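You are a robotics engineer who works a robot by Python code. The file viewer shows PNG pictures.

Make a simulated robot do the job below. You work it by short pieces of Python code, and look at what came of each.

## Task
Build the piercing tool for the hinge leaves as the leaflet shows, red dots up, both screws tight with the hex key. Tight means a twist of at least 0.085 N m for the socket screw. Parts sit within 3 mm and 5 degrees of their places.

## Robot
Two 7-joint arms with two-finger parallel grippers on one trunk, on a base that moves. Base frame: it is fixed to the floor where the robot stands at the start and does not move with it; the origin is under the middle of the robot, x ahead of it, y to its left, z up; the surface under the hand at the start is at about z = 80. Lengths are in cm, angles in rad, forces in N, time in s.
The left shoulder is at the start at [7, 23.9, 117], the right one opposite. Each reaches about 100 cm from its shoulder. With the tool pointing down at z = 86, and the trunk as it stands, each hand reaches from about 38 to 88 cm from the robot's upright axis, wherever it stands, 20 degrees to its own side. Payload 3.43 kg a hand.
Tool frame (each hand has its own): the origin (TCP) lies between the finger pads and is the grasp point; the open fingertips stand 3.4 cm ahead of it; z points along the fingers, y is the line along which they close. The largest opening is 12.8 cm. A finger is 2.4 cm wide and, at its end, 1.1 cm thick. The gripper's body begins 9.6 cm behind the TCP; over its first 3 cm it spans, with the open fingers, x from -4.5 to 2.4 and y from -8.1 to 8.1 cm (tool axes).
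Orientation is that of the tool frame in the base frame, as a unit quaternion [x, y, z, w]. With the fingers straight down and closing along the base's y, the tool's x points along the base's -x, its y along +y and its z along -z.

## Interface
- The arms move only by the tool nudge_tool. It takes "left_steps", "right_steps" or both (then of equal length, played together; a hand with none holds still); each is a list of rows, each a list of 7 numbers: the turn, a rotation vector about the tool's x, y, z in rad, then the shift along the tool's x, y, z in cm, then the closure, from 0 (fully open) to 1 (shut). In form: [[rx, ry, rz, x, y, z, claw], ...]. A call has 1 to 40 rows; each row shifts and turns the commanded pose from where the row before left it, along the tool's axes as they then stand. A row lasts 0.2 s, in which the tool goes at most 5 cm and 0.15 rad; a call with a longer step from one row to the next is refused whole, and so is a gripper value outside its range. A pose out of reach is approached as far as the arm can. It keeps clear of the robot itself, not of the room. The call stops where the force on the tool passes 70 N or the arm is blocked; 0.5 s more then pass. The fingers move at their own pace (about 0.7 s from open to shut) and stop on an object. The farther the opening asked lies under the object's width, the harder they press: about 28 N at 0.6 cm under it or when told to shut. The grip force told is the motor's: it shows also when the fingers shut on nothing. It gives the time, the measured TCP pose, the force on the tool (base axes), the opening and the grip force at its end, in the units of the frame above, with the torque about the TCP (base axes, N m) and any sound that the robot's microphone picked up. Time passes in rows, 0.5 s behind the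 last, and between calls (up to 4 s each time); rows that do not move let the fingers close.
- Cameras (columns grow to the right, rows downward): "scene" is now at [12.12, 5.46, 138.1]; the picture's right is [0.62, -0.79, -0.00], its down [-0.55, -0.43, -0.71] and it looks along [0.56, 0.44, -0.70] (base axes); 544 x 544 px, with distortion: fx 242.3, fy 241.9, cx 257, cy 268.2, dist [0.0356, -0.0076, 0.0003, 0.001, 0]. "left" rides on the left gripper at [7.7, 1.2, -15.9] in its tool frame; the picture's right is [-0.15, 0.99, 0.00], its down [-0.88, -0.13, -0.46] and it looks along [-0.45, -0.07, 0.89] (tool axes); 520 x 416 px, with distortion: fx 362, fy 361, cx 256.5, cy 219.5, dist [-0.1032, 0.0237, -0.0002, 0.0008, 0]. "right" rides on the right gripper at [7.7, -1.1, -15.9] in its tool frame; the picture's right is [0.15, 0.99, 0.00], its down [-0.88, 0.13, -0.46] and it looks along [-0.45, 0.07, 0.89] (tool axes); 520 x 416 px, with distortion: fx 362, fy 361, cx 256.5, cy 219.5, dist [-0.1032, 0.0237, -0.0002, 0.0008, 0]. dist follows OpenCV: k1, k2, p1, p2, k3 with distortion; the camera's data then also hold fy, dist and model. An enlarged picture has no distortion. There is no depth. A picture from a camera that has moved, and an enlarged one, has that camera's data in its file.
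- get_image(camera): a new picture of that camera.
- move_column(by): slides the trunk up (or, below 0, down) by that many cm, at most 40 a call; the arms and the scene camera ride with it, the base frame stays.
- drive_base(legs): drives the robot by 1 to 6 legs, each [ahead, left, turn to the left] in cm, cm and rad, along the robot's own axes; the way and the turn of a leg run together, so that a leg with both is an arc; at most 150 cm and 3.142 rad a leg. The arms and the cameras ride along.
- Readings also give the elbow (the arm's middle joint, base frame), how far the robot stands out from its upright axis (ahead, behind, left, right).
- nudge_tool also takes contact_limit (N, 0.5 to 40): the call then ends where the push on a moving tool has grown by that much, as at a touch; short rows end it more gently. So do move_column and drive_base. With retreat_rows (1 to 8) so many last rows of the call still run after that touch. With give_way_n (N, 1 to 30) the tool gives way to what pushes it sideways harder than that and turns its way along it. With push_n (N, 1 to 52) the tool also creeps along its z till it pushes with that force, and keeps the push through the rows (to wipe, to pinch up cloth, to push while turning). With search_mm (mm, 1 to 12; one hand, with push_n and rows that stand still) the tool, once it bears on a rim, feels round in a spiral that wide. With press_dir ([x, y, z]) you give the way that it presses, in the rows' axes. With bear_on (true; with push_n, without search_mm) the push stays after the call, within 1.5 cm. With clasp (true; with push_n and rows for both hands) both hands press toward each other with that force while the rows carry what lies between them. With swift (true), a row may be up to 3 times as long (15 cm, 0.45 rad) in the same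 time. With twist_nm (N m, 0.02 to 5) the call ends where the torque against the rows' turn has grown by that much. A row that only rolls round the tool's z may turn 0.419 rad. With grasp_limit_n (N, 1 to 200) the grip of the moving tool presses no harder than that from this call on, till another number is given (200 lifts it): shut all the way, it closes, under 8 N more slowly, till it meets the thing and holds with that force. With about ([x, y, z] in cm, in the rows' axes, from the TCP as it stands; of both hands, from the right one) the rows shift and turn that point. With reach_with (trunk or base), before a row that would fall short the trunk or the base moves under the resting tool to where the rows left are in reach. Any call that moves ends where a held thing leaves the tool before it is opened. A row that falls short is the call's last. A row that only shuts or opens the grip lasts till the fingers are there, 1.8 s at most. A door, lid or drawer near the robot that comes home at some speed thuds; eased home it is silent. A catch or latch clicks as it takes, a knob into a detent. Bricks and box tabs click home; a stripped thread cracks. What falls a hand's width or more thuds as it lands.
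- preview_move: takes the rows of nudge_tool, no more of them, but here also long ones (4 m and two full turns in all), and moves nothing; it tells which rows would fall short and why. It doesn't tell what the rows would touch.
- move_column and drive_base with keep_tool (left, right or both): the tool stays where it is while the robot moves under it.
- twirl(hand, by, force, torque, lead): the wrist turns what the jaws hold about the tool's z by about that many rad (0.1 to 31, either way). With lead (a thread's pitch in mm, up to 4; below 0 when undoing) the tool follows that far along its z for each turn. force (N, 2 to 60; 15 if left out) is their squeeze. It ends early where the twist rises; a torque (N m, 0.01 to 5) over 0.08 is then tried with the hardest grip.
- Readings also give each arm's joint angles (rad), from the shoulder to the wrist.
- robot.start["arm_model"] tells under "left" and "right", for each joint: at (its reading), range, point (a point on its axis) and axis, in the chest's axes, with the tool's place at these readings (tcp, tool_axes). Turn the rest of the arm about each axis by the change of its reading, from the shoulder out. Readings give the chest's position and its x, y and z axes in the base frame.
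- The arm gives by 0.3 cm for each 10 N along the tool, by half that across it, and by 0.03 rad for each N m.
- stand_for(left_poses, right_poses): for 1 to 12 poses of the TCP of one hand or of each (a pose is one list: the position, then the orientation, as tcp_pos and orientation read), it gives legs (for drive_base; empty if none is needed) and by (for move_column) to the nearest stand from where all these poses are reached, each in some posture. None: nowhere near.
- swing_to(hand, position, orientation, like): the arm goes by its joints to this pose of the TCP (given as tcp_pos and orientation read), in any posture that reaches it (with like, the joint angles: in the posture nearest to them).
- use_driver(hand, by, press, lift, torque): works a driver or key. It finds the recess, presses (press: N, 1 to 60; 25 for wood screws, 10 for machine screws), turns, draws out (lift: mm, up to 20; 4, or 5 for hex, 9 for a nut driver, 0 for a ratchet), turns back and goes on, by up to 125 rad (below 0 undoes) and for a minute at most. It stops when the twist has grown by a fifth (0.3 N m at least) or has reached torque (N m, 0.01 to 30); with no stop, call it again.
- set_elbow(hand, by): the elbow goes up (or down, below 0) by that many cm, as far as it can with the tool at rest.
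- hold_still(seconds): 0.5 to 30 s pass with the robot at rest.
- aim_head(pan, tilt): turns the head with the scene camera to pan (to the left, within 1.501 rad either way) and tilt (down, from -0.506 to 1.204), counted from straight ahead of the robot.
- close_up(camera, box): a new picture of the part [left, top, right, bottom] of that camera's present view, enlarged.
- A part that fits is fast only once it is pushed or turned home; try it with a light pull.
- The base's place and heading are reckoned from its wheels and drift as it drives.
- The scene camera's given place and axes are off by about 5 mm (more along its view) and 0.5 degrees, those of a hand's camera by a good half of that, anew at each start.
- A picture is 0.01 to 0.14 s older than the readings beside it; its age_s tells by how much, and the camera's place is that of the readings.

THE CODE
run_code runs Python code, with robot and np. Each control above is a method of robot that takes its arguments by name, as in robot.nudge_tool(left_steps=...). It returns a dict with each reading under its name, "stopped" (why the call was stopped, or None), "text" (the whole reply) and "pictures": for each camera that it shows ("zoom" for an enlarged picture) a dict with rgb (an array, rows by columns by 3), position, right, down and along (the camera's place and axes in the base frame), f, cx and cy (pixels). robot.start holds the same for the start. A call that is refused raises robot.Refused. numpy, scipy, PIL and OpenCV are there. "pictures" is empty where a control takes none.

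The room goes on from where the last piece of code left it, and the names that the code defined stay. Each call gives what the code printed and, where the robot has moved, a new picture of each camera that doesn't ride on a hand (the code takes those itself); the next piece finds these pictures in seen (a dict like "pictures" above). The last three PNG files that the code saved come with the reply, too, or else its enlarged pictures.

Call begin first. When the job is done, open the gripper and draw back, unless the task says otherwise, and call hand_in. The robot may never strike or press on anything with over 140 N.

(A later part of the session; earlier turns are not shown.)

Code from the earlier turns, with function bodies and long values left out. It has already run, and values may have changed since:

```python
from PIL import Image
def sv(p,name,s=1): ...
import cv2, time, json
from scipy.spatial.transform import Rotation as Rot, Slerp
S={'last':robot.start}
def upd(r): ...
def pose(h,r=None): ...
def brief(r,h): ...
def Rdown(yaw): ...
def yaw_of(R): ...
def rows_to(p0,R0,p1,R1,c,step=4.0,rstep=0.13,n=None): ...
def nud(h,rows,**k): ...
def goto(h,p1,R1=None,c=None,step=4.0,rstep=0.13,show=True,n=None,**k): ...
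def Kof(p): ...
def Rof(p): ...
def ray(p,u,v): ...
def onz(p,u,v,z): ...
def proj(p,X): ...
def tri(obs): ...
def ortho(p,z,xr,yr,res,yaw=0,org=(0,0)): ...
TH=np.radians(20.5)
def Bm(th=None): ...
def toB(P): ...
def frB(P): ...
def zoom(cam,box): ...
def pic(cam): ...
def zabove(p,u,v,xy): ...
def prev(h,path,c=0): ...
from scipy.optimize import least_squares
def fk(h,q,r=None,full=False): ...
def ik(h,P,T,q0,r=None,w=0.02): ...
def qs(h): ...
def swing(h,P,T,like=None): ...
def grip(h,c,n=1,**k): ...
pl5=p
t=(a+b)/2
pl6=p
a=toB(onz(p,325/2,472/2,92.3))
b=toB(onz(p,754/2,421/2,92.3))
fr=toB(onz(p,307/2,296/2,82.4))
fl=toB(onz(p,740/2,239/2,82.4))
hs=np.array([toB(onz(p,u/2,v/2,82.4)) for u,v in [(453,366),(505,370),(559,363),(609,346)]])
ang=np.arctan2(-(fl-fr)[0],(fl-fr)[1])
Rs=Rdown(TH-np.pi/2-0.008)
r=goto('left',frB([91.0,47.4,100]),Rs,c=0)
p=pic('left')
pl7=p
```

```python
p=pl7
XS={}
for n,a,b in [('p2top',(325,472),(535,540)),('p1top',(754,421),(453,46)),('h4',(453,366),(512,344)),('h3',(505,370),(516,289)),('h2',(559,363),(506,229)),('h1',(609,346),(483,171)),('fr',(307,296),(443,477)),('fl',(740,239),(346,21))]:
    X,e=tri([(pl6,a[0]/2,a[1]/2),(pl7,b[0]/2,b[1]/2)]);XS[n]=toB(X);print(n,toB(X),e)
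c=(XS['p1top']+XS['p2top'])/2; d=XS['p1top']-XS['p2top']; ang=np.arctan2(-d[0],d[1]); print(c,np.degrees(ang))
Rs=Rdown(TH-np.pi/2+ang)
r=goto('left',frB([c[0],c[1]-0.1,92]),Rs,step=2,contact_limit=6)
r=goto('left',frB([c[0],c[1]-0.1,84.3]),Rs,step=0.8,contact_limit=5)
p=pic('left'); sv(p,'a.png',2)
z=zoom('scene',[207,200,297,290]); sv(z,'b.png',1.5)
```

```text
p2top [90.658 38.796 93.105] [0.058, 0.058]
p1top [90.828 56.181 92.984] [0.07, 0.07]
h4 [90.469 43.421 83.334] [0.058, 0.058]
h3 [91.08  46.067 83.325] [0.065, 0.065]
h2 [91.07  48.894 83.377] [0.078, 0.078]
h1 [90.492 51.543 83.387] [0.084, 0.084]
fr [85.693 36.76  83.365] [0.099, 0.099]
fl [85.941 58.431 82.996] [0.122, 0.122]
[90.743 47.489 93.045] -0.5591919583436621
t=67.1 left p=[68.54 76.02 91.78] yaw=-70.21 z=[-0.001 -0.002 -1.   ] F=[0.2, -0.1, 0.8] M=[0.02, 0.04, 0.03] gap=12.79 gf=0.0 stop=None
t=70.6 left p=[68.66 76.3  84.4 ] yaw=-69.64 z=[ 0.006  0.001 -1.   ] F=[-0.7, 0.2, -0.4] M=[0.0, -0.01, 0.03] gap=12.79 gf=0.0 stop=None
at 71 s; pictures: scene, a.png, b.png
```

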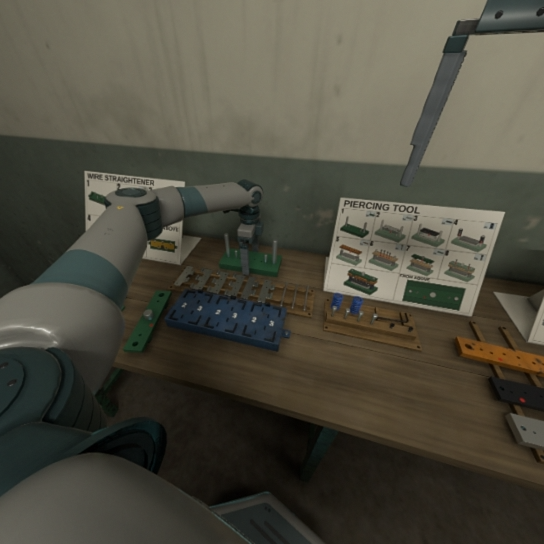

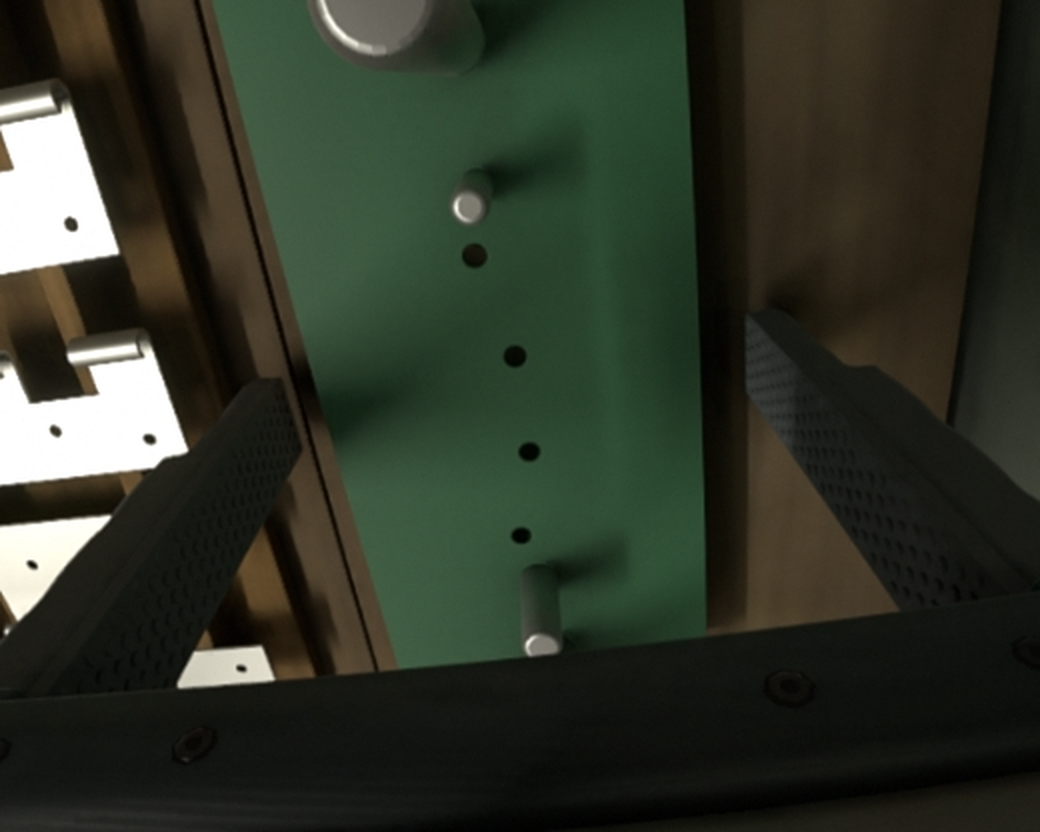

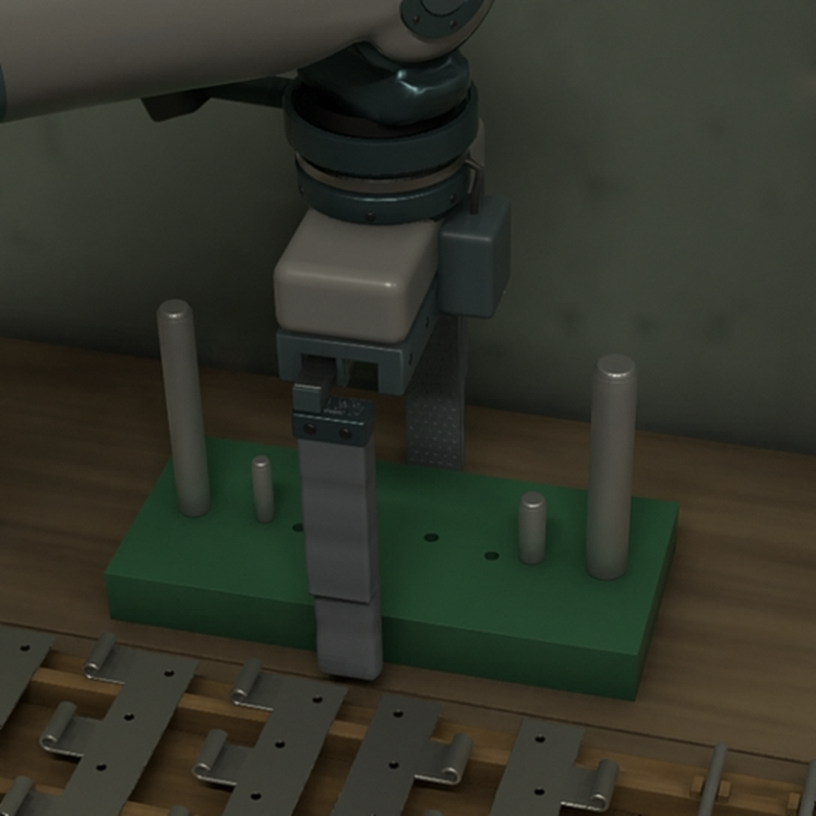

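```python
r=nud('left',[[0,0,0,0,0,0.1,0]]*15,contact_limit=4); brief(r,'left'); print(r['text'][:200])
r=nud('left',[[0,0,0,0,0,-0.35,0]]); brief(r,'left')
r=grip('left',1.0,3)
r=nud('left',[[0,0,0,0,0,-0.5,1]]*6); brief(r,'left')
r=upd(robot.hold_still(seconds=1)); brief(r,'left')
p=pic('left'); sv(p,'a.png',2)
z=zoom('scene',[207,200,297,290]); sv(z,'b.png',1.5)
```

```text
t=74.2 left p=[68.34 76.11 83.44] yaw=-69.80 z=[ 0.004 -0.001 -1.   ] F=[1.1, -0.2, 0.7] M=[-0.01, 0.03, 0.0] gap=12.76 gf=0.0 stop=stopped in row 15 (left hand): the force on the tool changed by as much as was asked; the commanded pose now lies on the row's line, as far along as the tool got
t: 74.2
left_tcp_pos: [68.34, 76.11, 83.44]
left_orientation: [0.572, 0.82, 0.001, 0.002]
left_wrist_force: [1.1, -0.2, 0.7]
left_moment: [-0.01, 0.03, 0.0]
left_finger_gap: 12.76
left_gripper_force: 
t=75.0 left p=[68.36 75.93 83.9 ] yaw=-69.64 z=[ 0.006  0.001 -1.   ] F=[-0.2, -0.2, -0.1] M=[-0.01, 0.05, 0.0] gap=12.77 gf=0.1 stop=None
t=75.9 left p=[68.41 76.32 83.78] yaw=-69.64 z=[ 0.006  0.001 -1.   ] F=[0.6, 0.6, 1.3] M=[0.07, -0.03, 0.02] gap=9.99 gf=28.5 stop=None
t=78.2 left p=[68.56 76.05 87.15] yaw=-69.80 z=[ 0.012  0.004 -1.   ] F=[0.3, 0.0, -0.4] M=[0.03, -0.06, 0.0] gap=0.25 gf=0.1 stop=stopped in row 6 (left hand): the held thing left the tool; the commanded pose is now the measured one
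t=79.2 left p=[68.47 76.01 87.06] yaw=-69.79 z=[ 0.01  -0.002 -1.   ] F=[0.7, -0.1, 0.8] M=[0.01, 0.01, 0.02] gap=0.0 gf=20.4 stop=None
at 79 s; pictures: scene, a.png, b.png
```

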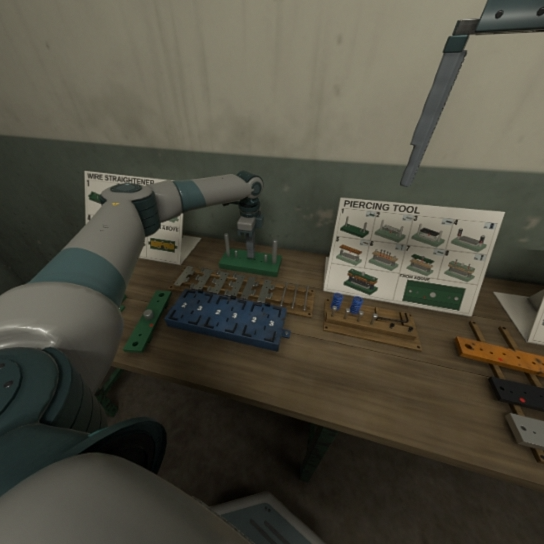

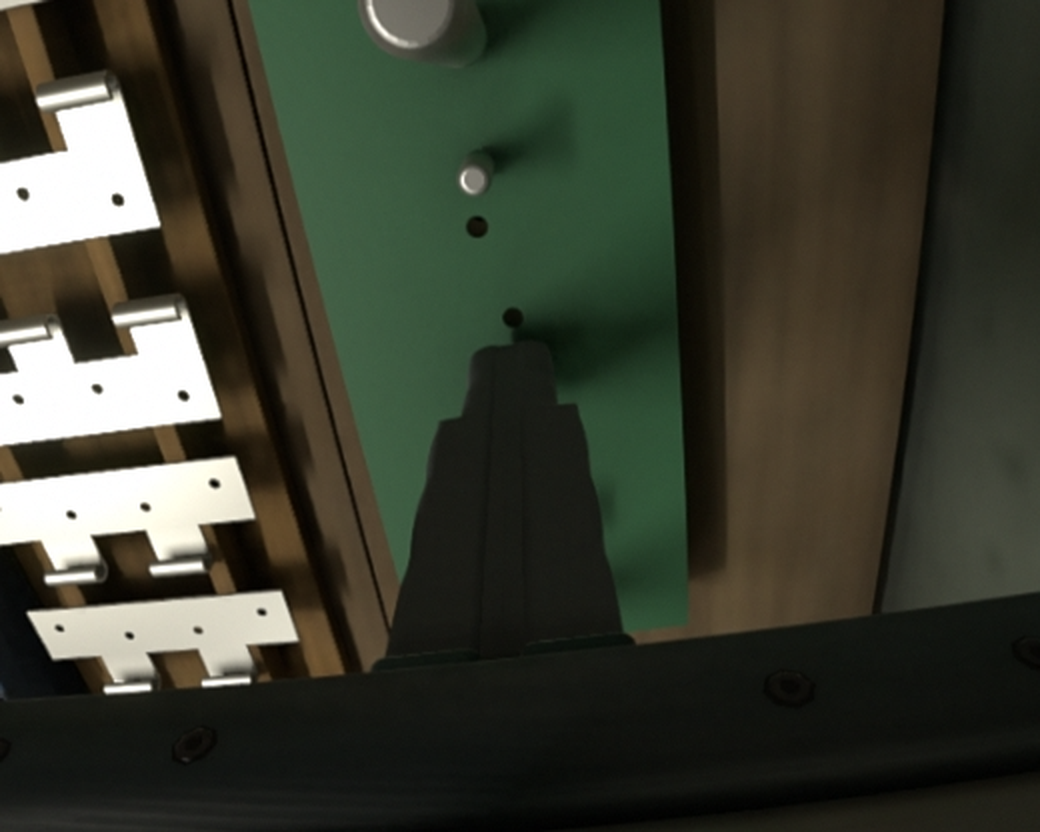

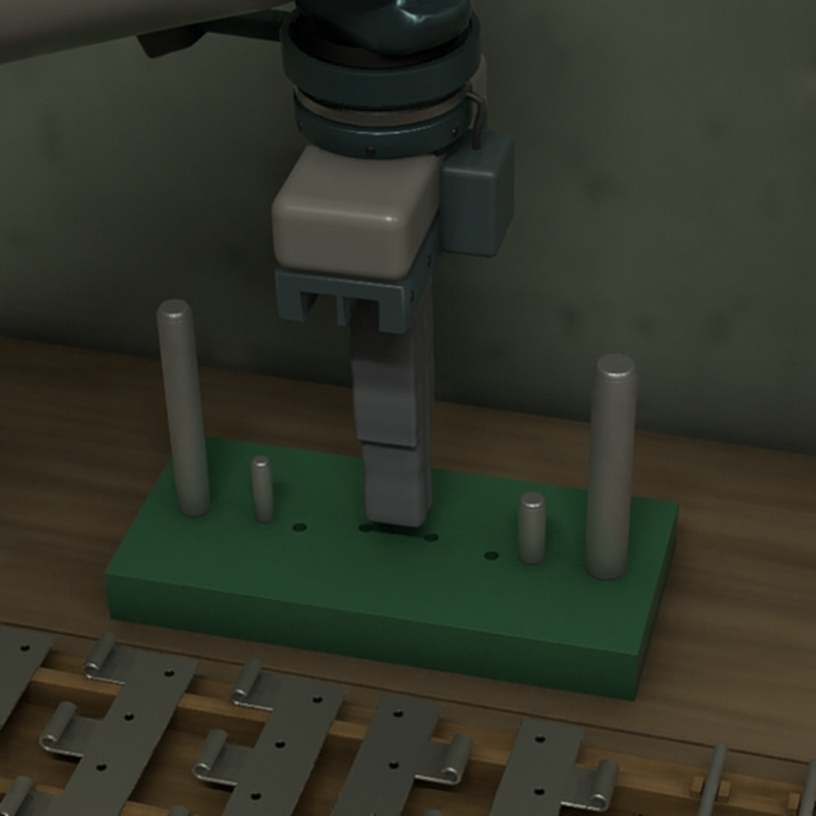

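```python
r=goto('left',pose('left')[0]+[0,0,13],c=0.5)
r=goto('left',frB([72,55,108]),Rdown(TH),c=0.5)
# look back at the robot with the right hand camera
P,R=pose('right')
Rl=Rdown(0.0)@Rot.from_euler('y',0.9).as_matrix()
print(Rl[:,2])
prev('right',[(np.array([50,15,118.]),Rl)])
```

```text
t=80.7 left p=[ 68.68  76.09 100.13] yaw=-69.63 z=[ 0.016  0.001 -1.   ] F=[-0.1, 0.3, 0.1] M=[0.0, -0.05, 0.04] gap=6.38 gf=0.0 stop=None
t=83.9 left p=[ 47.9   76.66 108.03] yaw=20.51 z=[-0.003 -0.005 -1.   ] F=[-0.2, -0.3, 0.0] M=[0.0, 0.02, 0.01] gap=6.38 gf=0.1 stop=None
[-0.783  0.    -0.622]
every row is in reach
at 84 s; pictures: scene
```

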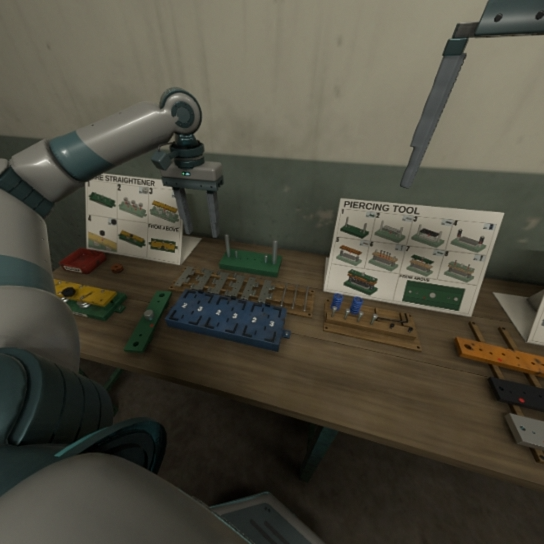

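```python
Rl=Rdown(-0.3)@Rot.from_euler('y',1.15).as_matrix()
prev('right',[(np.array([42,8,118.]),Rl)])
r=goto('right',[42,8,118],Rl); print(qs('right'))
p=pic('right'); sv(p,'a.png',2); pr_back=p
```

```text
every row is in reach
t=86.9 right p=[ 42.21   7.9  117.88] yaw=-17.23 z=[-0.871  0.27  -0.41 ] F=[0.1, -0.6, 0.1] M=[0.01, 0.01, 0.03] gap=12.8 gf=0.1 stop=None
[ 1.81   0.742 -1.656  1.587 -0.255  1.984 -1.682]
at 87 s; pictures: scene, a.png
```

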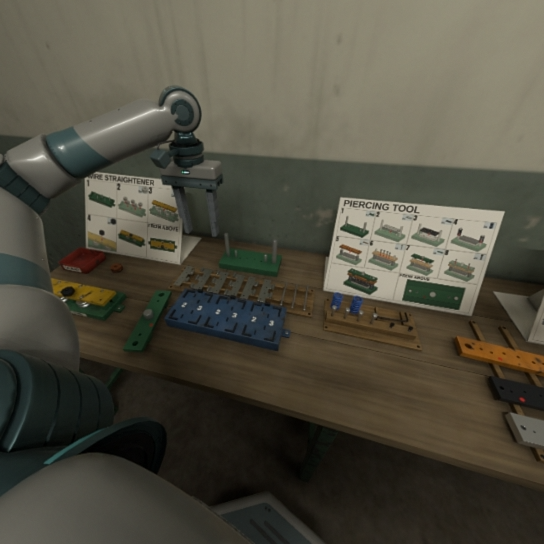

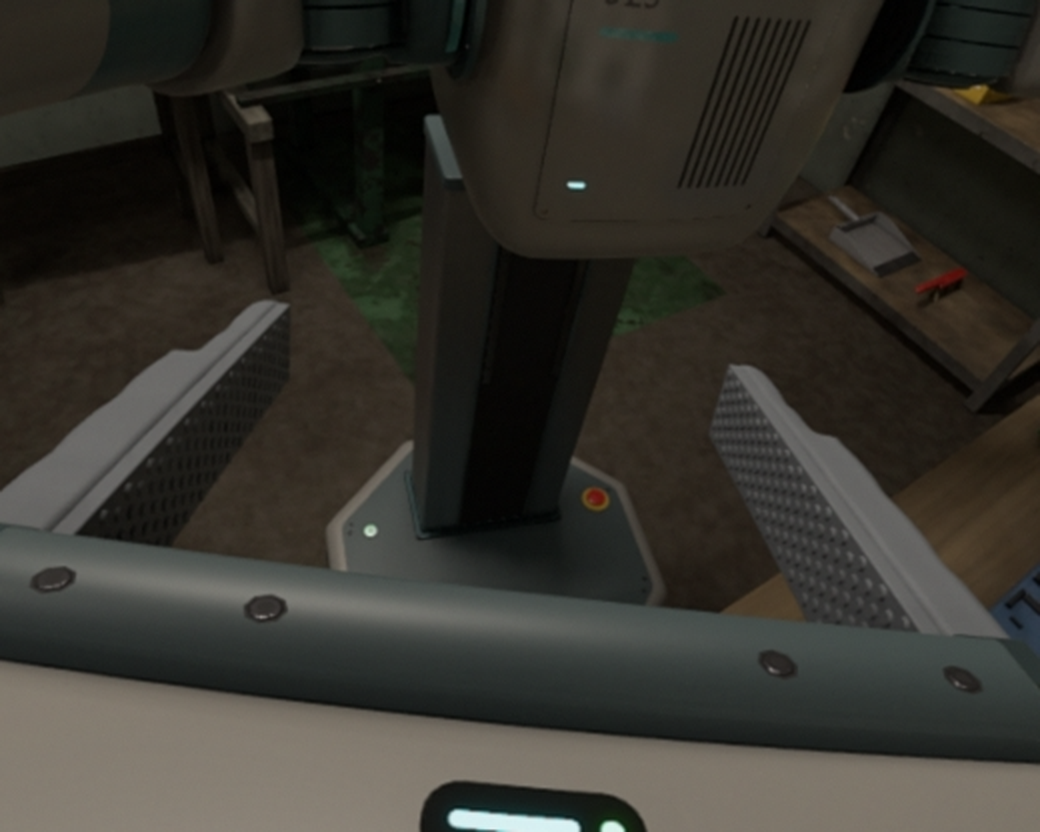

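```python
sc=seen['scene']
for n,(u,v,z) in dict(foot=(309,477,0),footL=(106,414,0),edge=(300,409,80),edge2=(130,356,80)).items(): print(n,toB(onz(sc,u,v,z)))
for n,(u,v) in dict(a=(328,530),b=(665,580),c=(625,483),d=(408,442)).items(): print(n,[onz(pr_back,u/2,v/2,z)-[-2.08,28.56,0] for z in (15,25)])
print(toB([-2.08,28.56,0]))
def fake(u,v,rel,z=116.95):
    Rm=Bm(TH+rel); return {'chest axes':Rm.T,'chest position':frB([u,v,z])}
fr_=fake(20,43,0)
qr0=[1.6,0.8,1.6,1.2,-1.6,-1.6,0]
for h,q0,L in [('right',[1.6,0.8,-1.6,1.2,-1.6,1.6,-1.0],[([91,47,95],1),([91,47,95],-1),([91,47,95],0),([51,-24,85],1),([51,-24,85],-1),([68,-25,85],1),([68,-25,85],-1),([70,7,88],0),([70,7,88],1),([70,7,88],-1),([57,70,85],0)]),('left',[1.6,0.8,-1.6,1.2,1.6,-1.6,0.5],[([91,47,95],-1),([57,70,85],0),([70,7,88],0)])]:
    for P,s in L:
        q,e=ik(h,frB(P),Rdown(TH+s*np.pi/2),q0,r=fr_,w=0.1);print(h,s,P,q,round(e,2),toB(fk(h,q,r=fr_,full=True)[2][3]))
z=zoom('scene',[60,330,400,544]); sv(z,'a.png',1.5)
```

```text
foot [49.473 12.032  0.   ]
footL [ 49.174 114.904   0.   ]
edge [44.297 24.012 80.   ]
edge2 [46.257 68.416 80.   ]
a [array([-16.059, -26.896,  15.   ]), array([ -9.963, -26.753,  25.   ])]
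b [array([ 4.415, 32.566, 15.   ]), array([ 8.75 , 27.594, 25.   ])]
c [array([-17.923,  32.243,  15.   ]), array([-11.667,  27.299,  25.   ])]
d [array([-34.262,  -9.408,  15.   ]), array([-26.601, -10.77 ,  25.   ])]
[ 8.054 27.48   0.   ]
right 1 [91, 47, 95] [ 1.603  0.028 -1.595  1.007 -1.529  1.572  2.549] 0.0 [ 69.504  20.892 118.425]
right -1 [91, 47, 95] [ 1.589  0.028 -1.565  1.007 -1.557  1.59  -0.592] 0.0 [ 69.518  20.884 117.927]
right 0 [91, 47, 95] [ 1.588  0.028 -1.561  1.007 -1.56   1.592 -2.163] 0.0 [ 69.519  20.89  117.865]
right 1 [51, -24, 85] [ 1.553  1.845 -1.793  1.913 -1.649  1.348  1.647] 0.0 [ 18.07  -23.266 116.289]
right -1 [51, -24, 85] [ 1.506  1.842 -1.76   1.913 -1.641  1.332 -1.493] 0.0 [ 18.196 -23.297 116.791]
right 1 [68, -25, 85] [ 1.47   1.449 -1.686  1.495 -1.568  1.358  1.618] 0.0 [ 34.973 -23.288 115.69 ]
right -1 [68, -25, 85] [ 1.469  1.448 -1.685  1.495 -1.569  1.359 -1.524] 0.0 [ 34.977 -23.287 115.688]
right 0 [70, 7, 88] [ 1.52   1.124 -1.667  2.072 -1.657  1.461 -2.187] 0.0 [ 48.018 -18.389 115.574]
right 1 [70, 7, 88] [ 1.43   1.125 -1.552  2.072 -1.674  1.509  2.52 ] 0.0 [ 47.818 -18.414 114.033]
right -1 [70, 7, 88] [ 1.494  1.125 -1.633  2.072 -1.662  1.475 -0.618] 0.0 [ 47.953 -18.407 115.119]
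right 0 [57, 70, 85] [ 1.427 -0.367 -1.683  1.528 -1.698  1.506 -1.235] 0.0 [ 65.007  37.246 111.213]
left -1 [91, 47, 95] [ 1.594  0.218 -1.575  1.182  1.596 -1.58  -0.607] 0.0 [ 69.137  72.797 118.202]
left 0 [57, 70, 85] [ 1.36   1.071 -1.647  2.493  1.305 -1.493  1.436] 0.05 [ 49.445 102.778 112.059]
left 0 [70, 7, 88] [ 1.44  -0.381 -1.571  1.16   1.432 -1.449  1.542] 5.71 [ 64.858  47.757 112.128]
at 87 s; pictures: a.png
```

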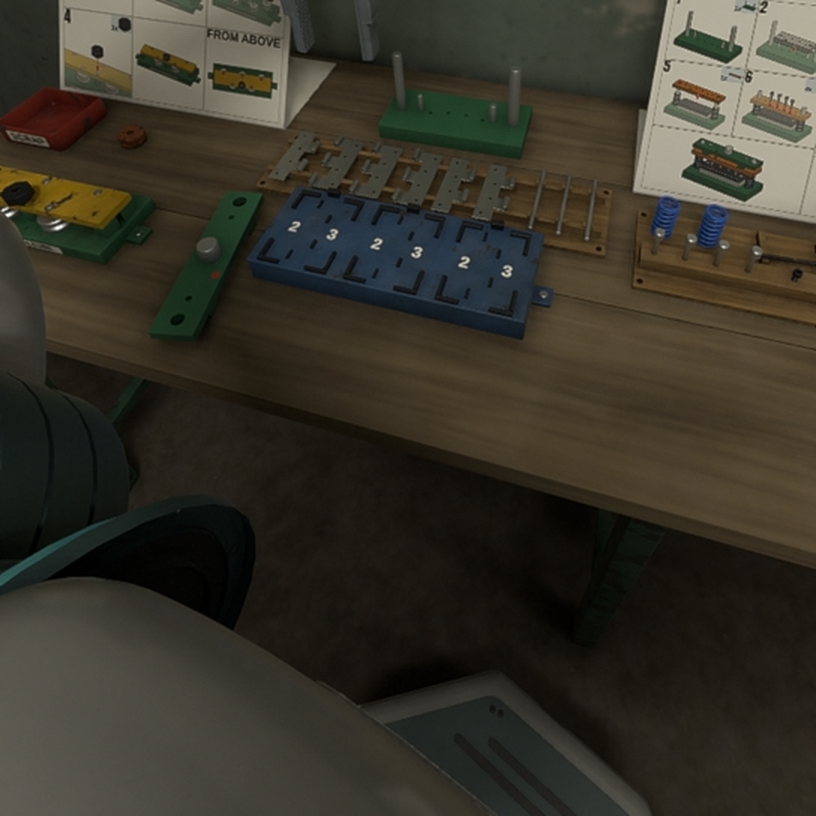

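```python
r=goto('left',[38,62,113],Rdown(0),c=0)
r=goto('right',[40,5,116],Rdown(0),c=0); print(qs('right'))
x,y,hd=S['last']['robot x, y, heading']
d=frB([20,43,0])-[x,y,0]; d=toB(d); print(d)
r=upd(robot.drive_base(legs=[[0,0,float(TH-hd)],[0,float(d[1]),0],[float(d[0]),0,0]])); print(r['text'])
r=upd(robot.aim_head(pan=-0.15,tilt=0.75))
```

```text
t=88.6 left p=[ 38.5   62.19 112.85] yaw=0.00 z=[ 0.002  0.004 -1.   ] F=[-0.3, -0.2, 0.4] M=[0.0, 0.0, -0.01] gap=12.81 gf=0.0 stop=None
t=91.4 right p=[ 39.72   4.79 116.09] yaw=-0.12 z=[-0.004  0.004 -1.   ] F=[0.5, 1.0, -0.3] M=[-0.01, 0.02, 0.0] gap=12.8 gf=0.1 stop=None
[ 2.073  0.902 -1.47   2.197 -1.016  1.772 -1.765]
[11.946 15.52   0.   ]
t: 95.6
left_tcp_pos: [29.6, 92.95, 112.93]
left_orientation: [-0.179, 0.984, 0.002, 0.001]
left_wrist_force: [0.2, 0.2, 0.0]
left_moment: [0.0, -0.01, 0.02]
left_finger_gap: 12.81
left_gripper_force: 0.1
left_joint angles: [1.937, 1.14, -1.365, 2.248, 2.04, -1.881, 1.192]
left_elbow: [5.91, 114.29, 125.21]
right_tcp_pos: [50.93, 39.86, 116.0]
right_orientation: [-0.179, 0.984, 0.002, 0.0]
right_wrist_force: [0.1, 0.5, -0.6]
right_moment: [0.01, 0.0, -0.04]
right_finger_gap: 12.8
right_gripper_force: 0.1
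right_joint angles: [2.073, 0.902, -1.468, 2.201, -1.016, 1.77, -1.763]
right_elbow: [53.72, 7.09, 131.42]
trunk travel left (down, up): [-65.1, 28.9]
robot x, y, heading: [3.6, 47.48, 0.363]
stands out: [46.4, 29.9, 69.0, 62.7]
chest position: [3.76, 47.51, 116.93]
chest axes: [[0.934, 0.3572, -0.0026], [-0.3572, 0.934, -0.0004], [0.0023, 0.0013, 1.0]]
head pan, tilt: [0.6, 0.702]
at 97 s; pictures: scene
```

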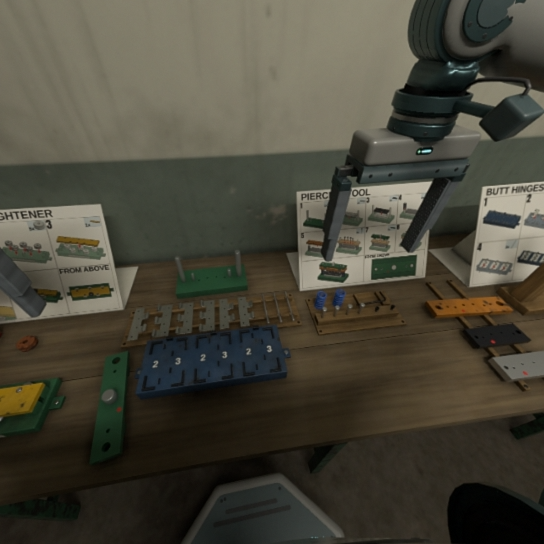

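```python
def settle(h,P,T,c=None,tol=0.06,rtol=0.003,it=3,**k):
    r=goto(h,P,T,c=c,show=False,**k)
    for i in range(it):
        p,R=pose(h)
        if r['stopped'] or (np.linalg.norm(p-P)<tol and np.linalg.norm(Rot.from_matrix(R.T@T).as_rotvec())<rtol): break
        r=goto(h,P,T,c=c,show=False,**{kk:v for kk,v in k.items() if kk=='contact_limit'})
    brief(r,h); return r
def snap(h):
    r=robot.get_image(camera=h); upd(r); p=r['pictures'][h]; p['tool']=pose(h); p['q']=qs(h); return p
def Y(deg): return Rdown(TH+np.radians(deg))
calR=[]
for P,yw in [([70,42,98],0),([72,46,91],-45),([73,42,92],-90),([73,48,101],-90),([73,44,93],-135),([72,44,97],-180)]:
    r=goto('right',frB(P),Y(yw),c=0); upd(robot.hold_still(seconds=0.6)); print(qs('right'))
    calR.append(snap('right'))
print(robot.get_image(camera='right').keys())
def tile(ims,nc,name):
    h,w=ims[0].shape[:2]; nr=(len(ims)+nc-1)//nc; o=np.zeros((nr*h,nc*w,3),np.uint8)
    for i,m in enumerate(ims): o[i//nc*h:i//nc*h+m.shape[0],i%nc*w:i%nc*w+m.shape[1]]=m
    Image.fromarray(o).save(name)
tile([p['rgb'] for p in calR],3,'a.png')
```

```text
t=99.4 right p=[51.38 64.03 97.85] yaw=20.62 z=[-0.002  0.002 -1.   ] F=[0.0, 0.3, 0.9] M=[-0.02, 0.0, -0.01] gap=12.8 gf=0.0 stop=None
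[ 1.752  0.342 -1.669  1.953 -1.431  1.477 -1.538]
t=102.0 right p=[51.14 68.13 91.05] yaw=-24.13 z=[-0.002  0.002 -1.   ] F=[-0.6, 0.6, 0.2] M=[0.02, 0.0, 0.0] gap=12.8 gf=0.0 stop=None
[ 1.686  0.239 -1.761  1.852 -1.51   1.382 -0.757]
t=104.5 right p=[53.58 64.95 92.22] yaw=-69.38 z=[-0.003 -0.001 -1.   ] F=[0.5, 0.2, 0.1] M=[-0.02, 0.02, 0.01] gap=12.8 gf=0.0 stop=None
[ 1.716  0.325 -1.782  1.883 -1.491  1.368 -0.03 ]
t=106.3 right p=[ 51.47  70.58 100.98] yaw=-69.80 z=[ 0.004 -0.001 -1.   ] F=[-0.1, -0.3, 0.1] M=[0.0, 0.05, 0.0] gap=12.8 gf=0.1 stop=None
[ 1.82   0.194 -1.676  1.758 -1.346  1.473 -0.021]
t=108.9 right p=[53.04 66.62 92.87] yaw=-114.50 z=[-0.003  0.001 -1.   ] F=[-0.1, 0.9, 0.2] M=[-0.01, 0.02, -0.04] gap=12.8 gf=0.1 stop=None
[ 1.759  0.278 -1.813  1.848 -1.447  1.339  0.757]
t=111.5 right p=[52.08 66.47 96.97] yaw=-159.38 z=[ 0.001 -0.004 -1.   ] F=[-0.1, -0.1, 0.2] M=[-0.02, -0.01, 0.01] gap=12.8 gf=0.0 stop=None
[ 1.85   0.271 -1.815  1.871 -1.358  1.339  1.548]
dict_keys(['stopped', 'text', 'taken', 'pictures'])
at 112 s; pictures: scene, a.png
```

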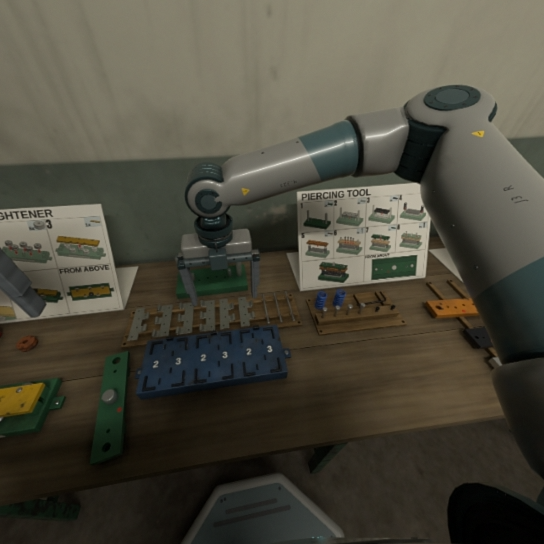

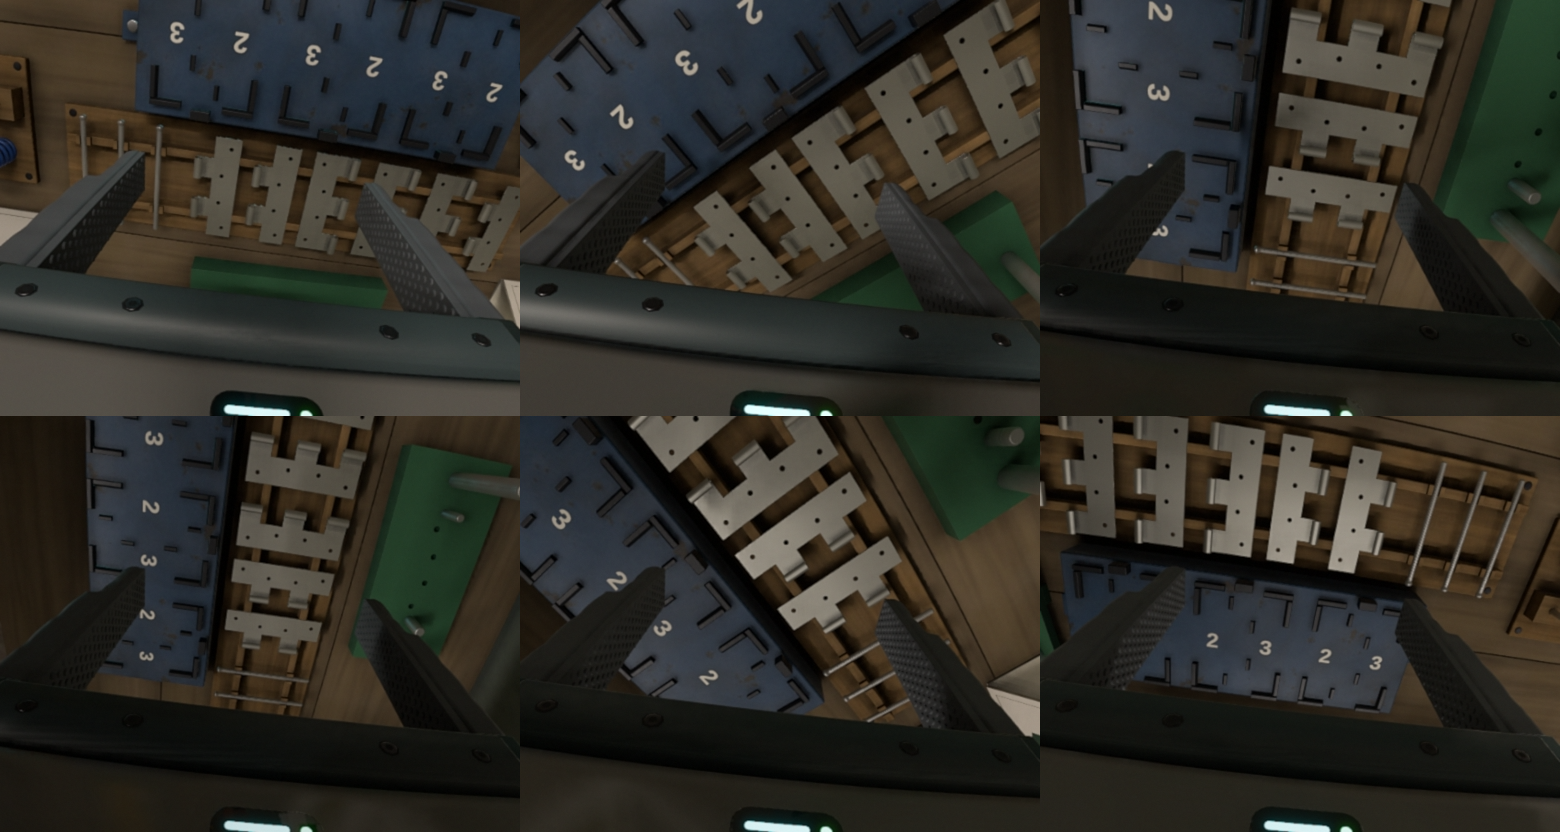

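```python
from scipy import ndimage as ndi
def holes(p,rmax=5,ratio=0.72):
    im=p['rgb'].astype(float); g=im.mean(2)
    bg=cv2.morphologyEx(g.astype(np.float32),cv2.MORPH_CLOSE,cv2.getStructuringElement(cv2.MORPH_ELLIPSE,(2*rmax+1,)*2))
    m=g<ratio*bg; lab,n=ndi.label(m); out=[]
    for i,sl in enumerate(ndi.find_objects(lab)):
        a=(lab[sl]==i+1).sum(); hh,ww=sl[0].stop-sl[0].start,sl[1].stop-sl[1].start
        if a<5 or a>90 or max(hh,ww)>1.9*min(hh,ww) or a<0.55*hh*ww: continue
        cy,cx=(sl[0].start+sl[0].stop-1)/2,(sl[1].start+sl[1].stop-1)/2; rr=max(hh,ww)/2+2.2
        if cx<rr+2 or cy<rr+2 or cx>g.shape[1]-rr-3 or cy>g.shape[0]-rr-3: continue
        th=np.linspace(0,2*np.pi,24,endpoint=False)
        ring=np.stack([ndi.map_coordinates(im[...,k],[cy+rr*np.sin(th),cx+rr*np.cos(th)],order=1) for k in range(3)],1)
        rg=ring.mean(1)
        if rg.min()<0.78*np.median(rg) or np.median(rg)<55: continue
        c=np.median(ring,0)
        if c[2]<0.7*c[0] or c[2]>1.15*c[0] or c[1]>1.2*c[0]: continue
        yy,xx=np.mgrid[int(cy-rr):int(cy+rr)+2,int(cx-rr):int(cx+rr)+2]
        w=np.clip(np.median(rg)*0.92-g[yy,xx],0,None)*((yy-cy)**2+(xx-cx)**2<(rr-0.5)**2)
        out.append([(w*xx).sum()/w.sum(),(w*yy).sum()/w.sum()])
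    return np.array(out)
def cluster(views,z,thr=0.9):
    pts=[];obs=[]
    for k,p in enumerate(views):
        for u,v in holes(p):
            X=onz(p,u,v,z); b=toB(X)
            if not(66<b[0]<82 and 30<b[1]<68): continue
            d=[np.linalg.norm(X-np.mean(x,0)) for x in pts]
            if d and min(d)<thr: j=int(np.argmin(d)); pts[j].append(X)
            else: j=len(pts); pts.append([X])
            obs.append((k,j,u,v))
    keep=[j for j in range(len(pts)) if len(pts[j])>=3]
    return np.array([np.mean(pts[j],0) for j in keep]),[(k,keep.index(j),u,v) for k,j,u,v in obs if j in keep],[np.std(pts[j],0) for j in keep]
X0,obs,sd=cluster(calR,81.5); print(len(X0),len(obs)); print(np.c_[toB(X0),np.array(sd)])
def corr(p,m,d=None):
    # m: mount correction in camera axes (rotvec, shift); d: per-view world correction
    R=Rof(p); q=dict(p); Rn=R@Rot.from_rotvec(m[:3]).as_matrix(); pos=np.array(p['position'])+R@m[3:6]
    if d is not None:
        Rd=Rot.from_rotvec(d[:3]).as_matrix(); c=p['tool'][0]; Rn=Rd@Rn; pos=c+Rd@(pos-c)+d[3:]
    q['position']=pos;q['right'],q['down'],q['along']=Rn.T; return q
def BA(views,X0,obs,sp=0.03,sr=0.001):
    nv=len(views);ob=np.array(obs)
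    def f(x):
        m=x[:6];D=x[6:6+6*nv].reshape(-1,6);X=x[6+6*nv:].reshape(-1,3);res=[]
        for k in range(nv):
            o=ob[ob[:,0]==k]
            if len(o): res.append(((proj(corr(views[k],m,D[k]),X[o[:,1].astype(int)])-o[:,2:])/0.15).ravel())
        return np.r_[np.concatenate(res),(D[:,:3]/sr).ravel(),(D[:,3:]/sp).ravel(),m[:3]/0.01,m[3:]/0.4]
    s=least_squares(f,np.r_[np.zeros(6+6*nv),X0.ravel()],loss='soft_l1',f_scale=2)
    C=np.linalg.inv(s.jac.T@s.jac)
    print('rms px',0.15*np.sqrt(np.mean(s.fun[:2*len(ob)]**2)),'m',np.degrees(s.x[:3]),s.x[3:6],'sd',np.degrees(np.sqrt(np.diag(C))[:3]),np.sqrt(np.diag(C))[3:6])
    D=s.x[6:6+6*nv].reshape(-1,6); print(np.c_[np.degrees(D[:,:3]),D[:,3:]])
    return s.x[:6],s.x[6+6*nv:].reshape(-1,3)
mR,XH=BA(calR,X0,obs); print(toB(XH))
```

```text
18 93
[[72.008 39.866 81.5    0.192  0.165  0.   ]
 [72.078 45.369 81.5    0.189  0.162  0.   ]
 [72.115 48.573 81.5    0.189  0.156  0.   ]
 [72.195 54.583 81.5    0.203  0.16   0.   ]
 [74.699 39.234 81.5    0.188  0.168  0.   ]
 [74.769 44.737 81.5    0.186  0.159  0.   ]
 [72.323 60.621 81.5    0.222  0.186  0.   ]
 [74.821 49.14  81.5    0.185  0.155  0.   ]
 [77.508 39.197 81.5    0.188  0.168  0.   ]
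 [75.032 61.189 81.5    0.217  0.177  0.   ]
 [77.572 44.702 81.5    0.183  0.154  0.   ]
 [77.628 49.105 81.5    0.189  0.151  0.   ]
 [80.219 39.766 81.5    0.192  0.164  0.   ]
 [80.282 45.272 81.5    0.186  0.153  0.   ]
 [80.322 48.471 81.5    0.186  0.148  0.   ]
 [80.458 54.489 81.5    0.189  0.16   0.   ]
 [74.89  55.18  81.5    0.161  0.195  0.   ]
 [77.697 55.144 81.5    0.162  0.19   0.   ]]
rms px 0.04463861329562555 m [ 0.078 -0.22   0.339] [ 0.276 -0.027 -0.034] sd [0.092 0.196 0.377] [0.074 0.191 0.357]
[[ 0.028 -0.004 -0.007 -0.002  0.007  0.047]
 [ 0.031 -0.013  0.028  0.104  0.067 -0.033]
 [-0.009  0.031 -0.027 -0.042 -0.01  -0.032]
 [-0.084  0.071 -0.037 -0.079 -0.097 -0.005]
 [ 0.029 -0.012  0.012  0.005  0.098  0.032]
 [-0.044 -0.042  0.025  0.03  -0.056 -0.004]]
[[72.077 40.052 81.909]
 [72.184 45.475 81.892]
 [72.242 48.637 81.892]
 [72.352 54.56  81.875]
 [74.728 39.403 81.888]
 [74.836 44.832 81.881]
 [72.464 60.49  81.877]
 [74.917 49.177 81.88 ]
 [77.496 39.351 81.896]
 [75.138 61.028 81.885]
 [77.603 44.777 81.871]
 [77.683 49.123 81.896]
 [80.172 39.897 81.901]
 [80.279 45.322 81.88 ]
 [80.341 48.48  81.883]
 [80.451 54.406 81.875]
 [75.028 55.103 81.884]
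 [77.798 55.049 81.876]]
at 112 s; pictures: none, as the robot has not moved
```

```python
def tl(ax,deg): return Rot.from_euler(ax,np.radians(deg)).as_matrix()
for P,T in [([74,46,94],Y(-150)@tl('y',22)),([75,47,92],Y(-90)@tl('y',25)),([75,47,90],Y(-90)@tl('y',-20)),([74,47,92],Y(-90)@tl('x',22)),([72,47,92],Y(-60)@tl('x',-18)),([73,47,93],Y(-10)@tl('y',20)),([73,47,90],Y(0)@tl('y',-15)),([74,48,89],Y(-90))]:
    p0,R0=pose('right')
    rows=rows_to(p0,R0,frB(P),T,0)
    t=robot.preview_move(right_steps=rows)['text']
    if 'every row' not in t: print('skip',P,t); continue
    r=goto('right',frB(P),T,c=0,contact_limit=8); upd(robot.hold_still(seconds=0.6))
    calR.append(snap('right'))
X0,obs,sd=cluster(calR,81.8); print(len(X0),len(obs))
mR,XH=BA(calR,X0,obs,sp=0.06,sr=0.001); print(toB(XH)[:4])
tile([p['rgb'] for p in calR[6:]],3,'a.png')
```

```text
t=114.3 right p=[53.06 69.07 94.01] yaw=-129.69 z=[ 0.241  0.291 -0.926] F=[-0.4, -0.8, -0.1] M=[-0.02, 0.02, 0.06] gap=12.8 gf=0.0 stop=None
t=117.4 right p=[53.85 70.18 91.92] yaw=-69.36 z=[-0.152  0.395 -0.906] F=[-0.3, 0.4, -0.2] M=[0.01, 0.0, -0.01] gap=12.8 gf=0.0 stop=None
t=120.1 right p=[53.66 70.27 90.09] yaw=-69.60 z=[ 0.117 -0.321 -0.94 ] F=[-0.8, 0.3, -0.6] M=[0.0, -0.02, 0.01] gap=12.8 gf=0.1 stop=None
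t=122.2 right p=[53.05 69.97 91.99] yaw=-69.27 z=[-0.347 -0.133 -0.928] F=[-0.4, 0.1, -0.5] M=[0.0, -0.01, 0.02] gap=12.8 gf=0.2 stop=None
t=124.9 right p=[50.97 69.15 92.14] yaw=-39.54 z=[ 0.193  0.239 -0.952] F=[0.6, -0.3, -1.0] M=[-0.01, 0.01, 0.03] gap=12.8 gf=0.1 stop=None
t=128.0 right p=[51.73 69.62 93.  ] yaw=10.23 z=[-0.333 -0.058 -0.941] F=[0.6, 0.2, 0.6] M=[-0.04, -0.01, 0.02] gap=12.8 gf=0.1 stop=None
t=130.4 right p=[52.05 69.72 89.95] yaw=20.45 z=[ 0.24   0.09  -0.967] F=[-0.5, 1.1, 0.0] M=[-0.01, -0.01, 0.0] gap=12.8 gf=0.0 stop=None
t=134.3 right p=[52.51 70.76 89.  ] yaw=-69.64 z=[ 0.004 -0.001 -1.   ] F=[0.2, 0.4, 0.5] M=[-0.03, 0.02, 0.02] gap=12.8 gf=0.0 stop=None
21 232
rms px 0.046225893958096335 m [ 0.108 -0.098  0.211] [ 0.215  0.276 -0.541] sd [0.053 0.062 0.109] [0.035 0.045 0.113]
[[-0.009 -0.019 -0.029  0.001  0.006  0.059]
 [ 0.001 -0.02   0.012  0.104  0.1   -0.047]
 [ 0.003  0.003 -0.038 -0.01   0.033 -0.047]
 [-0.029  0.02  -0.046 -0.079 -0.076 -0.002]
 [ 0.011 -0.017  0.001  0.064  0.141  0.032]
 [-0.005 -0.036  0.012  0.104 -0.058 -0.001]
 [ 0.     0.006 -0.001  0.016 -0.037 -0.068]
 [-0.005 -0.017 -0.006  0.086  0.026 -0.09 ]
 [-0.016  0.025  0.032 -0.082 -0.02  -0.087]
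 [ 0.01   0.015  0.044 -0.038 -0.029  0.056]
 [ 0.004  0.029 -0.005 -0.079 -0.112  0.015]
 [ 0.008 -0.    -0.032 -0.018  0.012  0.056]
 [ 0.009  0.004  0.04   0.03   0.118  0.078]
 [ 0.005  0.002  0.004 -0.079 -0.047  0.026]]
[[72.124 40.036 82.441]
 [72.213 45.47  82.429]
 [72.267 48.634 82.428]
 [72.36  54.566 82.424]]
at 135 s; pictures: scene, a.png
```

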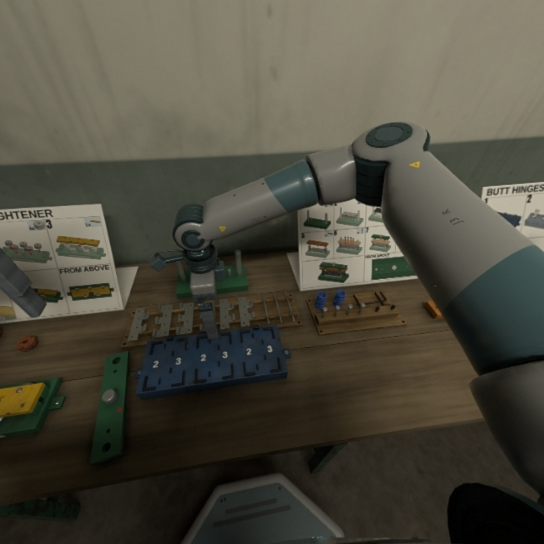

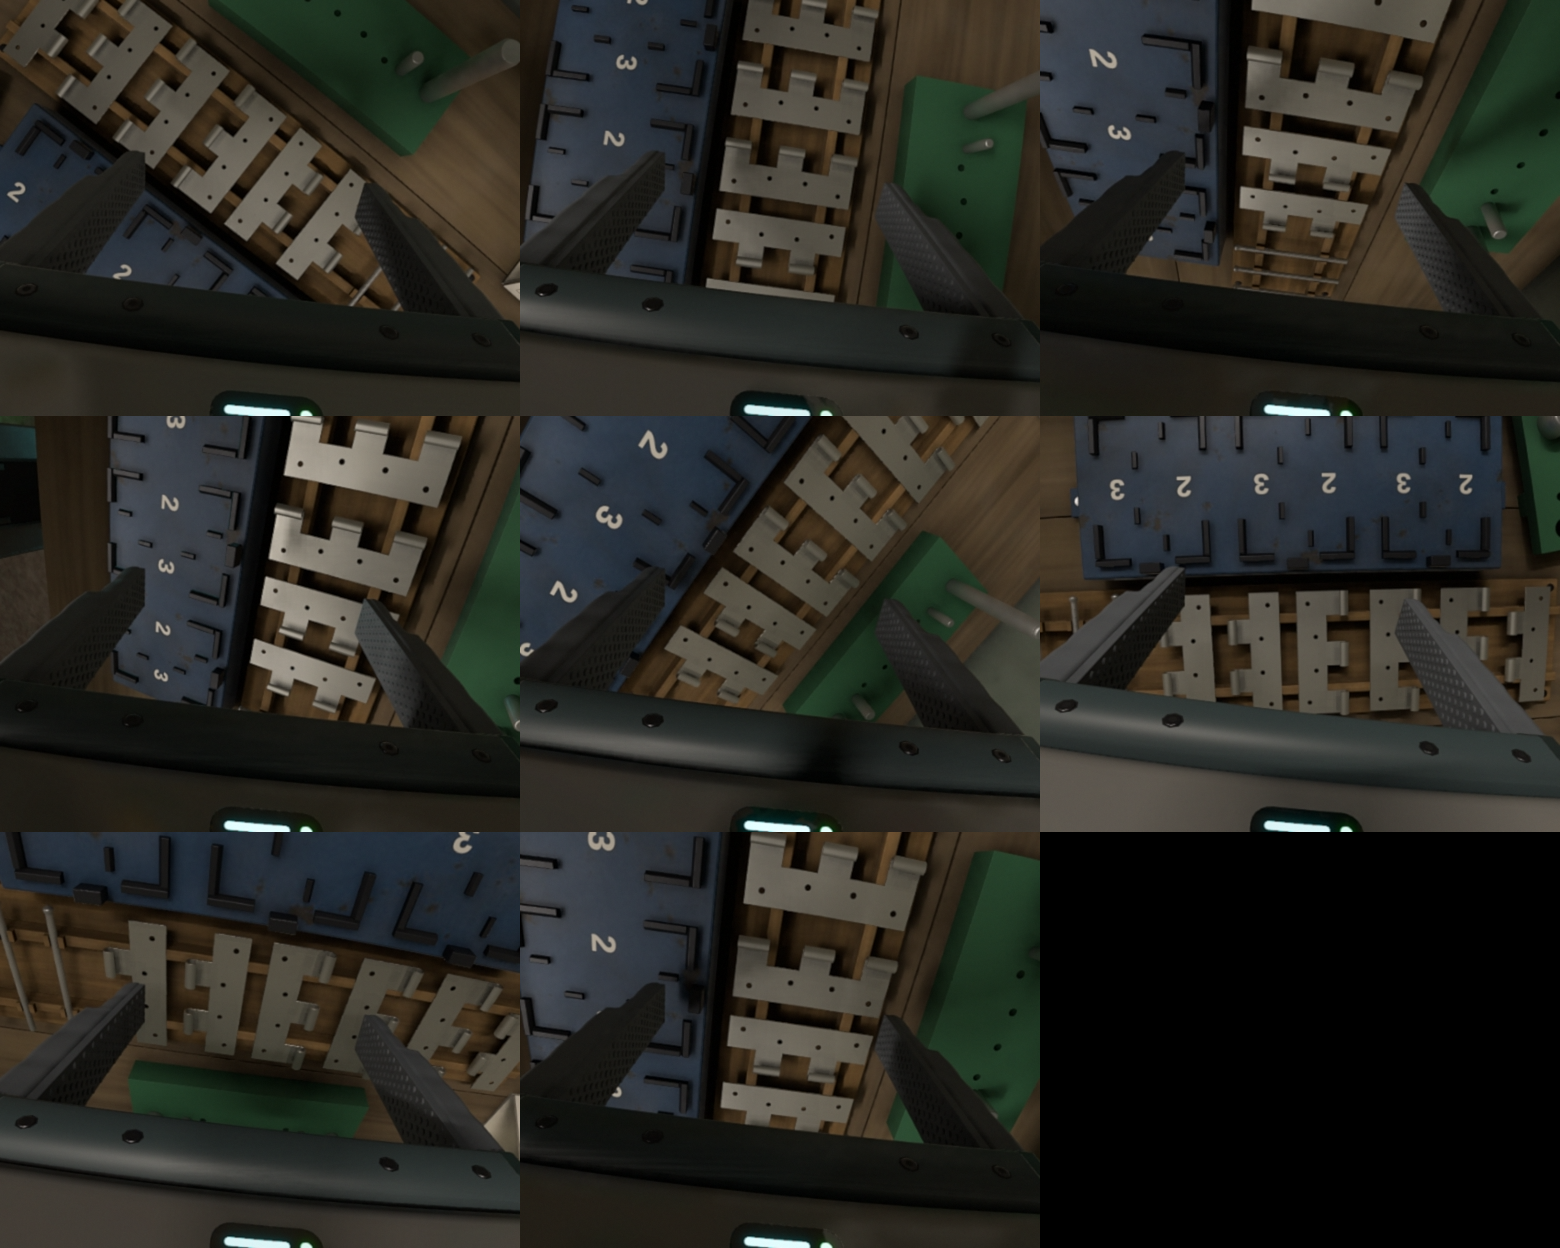

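```python
MC={'right':mR,'left':np.zeros(6)}
Rm=np.mean([p['tool'][1].T@Rof(p) for p in calR],0);U,_,Vt=np.linalg.svd(Rm);Rm=U@Vt
tms=np.array([Rm@Rof(p).T@(p['position']-p['tool'][0]) for p in calR]);print(Rm,tms.mean(0),tms.std(0))
MN={'right':(Rm,tms.mean(0))}
def fix(p,h):
    if h in MN:
        Rt=Rof(p)@MN[h][0].T; p['tool']=(np.array(p['position'])-Rt@MN[h][1],Rt)
    else: p['tool']=pose(h)
    q=corr(p,MC[h]); q['raw']=p; q['h']=h; return q
def cam(h): return fix(pic(h),h)
def zm(h,box): return fix(zoom(h,box),h)
def zat(h,p,X,w=110):
    u,v=proj(p,X)[0]; hh=w*0.8
    l=min(max(u-w/2,0),520-w); t=min(max(v-hh/2,0),416-hh)
    return zm(h,[l,t,l+w,t+hh])
def rest(s=0.5): return upd(robot.hold_still(seconds=s))
r=goto('right',frB([76,48,100]),Y(-90))
shv=[]
for P,yw in [([91,47.5,99],-90),([91,53,98],-90),([90,47.5,99],-40),([90,47.5,99],0)]:
    r=goto('right',frB(P),Y(yw),c=0); rest(); print(qs('right'))
    p=cam('right'); d={'full':p}
    for n,X in dict(p1=[90.8,56.2,92.4],p2=[90.6,38.8,92.4],d1=[90.8,53.2,85],d2=[90.7,41.8,85],mid=[90.8,47.5,82.6]).items():
        d[n]=zat('right',p,frB(X),w=(170 if n=='mid' else 90))
    shv.append(d)
tile([d['full']['rgb'] for d in shv],2,'a.png')
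tile([d[n]['rgb'] for d in shv[:2] for n in ['p1','p2','d1','d2','mid']],4,'b.png')
```

```text
[[ 0.147 -0.88  -0.451]
 [ 0.989  0.131  0.067]
 [-0.    -0.456  0.89 ]] [  7.724  -1.146 -15.857] [0.073 0.099 0.113]
t=136.2 right p=[54.45 71.5  99.94] yaw=-69.48 z=[-0.004  0.001 -1.   ] F=[0.0, 0.2, 0.0] M=[0.01, -0.01, -0.03] gap=12.8 gf=0.2 stop=None
t=137.6 right p=[68.92 76.47 98.97] yaw=-69.54 z=[-0.005 -0.004 -1.   ] F=[0.9, -0.2, 0.5] M=[0.04, 0.02, 0.02] gap=12.8 gf=0.1 stop=None
[ 1.768  0.03  -1.803  1.023 -1.286  1.484 -0.606]
t=139.2 right p=[66.56 81.31 98.1 ] yaw=-69.64 z=[ 0.005  0.007 -1.   ] F=[0.0, -0.1, 0.8] M=[-0.01, 0.03, -0.03] gap=12.8 gf=0.1 stop=None
[ 1.744 -0.087 -1.796  0.915 -1.292  1.478 -0.593]
t=141.8 right p=[67.4  76.42 98.97] yaw=-19.34 z=[-0.001 -0.006 -1.   ] F=[-0.4, -0.8, 0.1] M=[0.02, 0.03, 0.0] gap=12.8 gf=0.0 stop=None
[ 1.763  0.045 -1.761  1.086 -1.316  1.504 -1.426]
t=144.0 right p=[67.78 75.77 99.2 ] yaw=20.39 z=[-0.003  0.006 -1.   ] F=[0.8, -0.4, 0.1] M=[-0.01, -0.01, 0.04] gap=12.8 gf=0.0 stop=None
[ 1.738  0.07  -1.709  1.105 -1.365  1.525 -2.112]
at 145 s; pictures: scene, a.png
```

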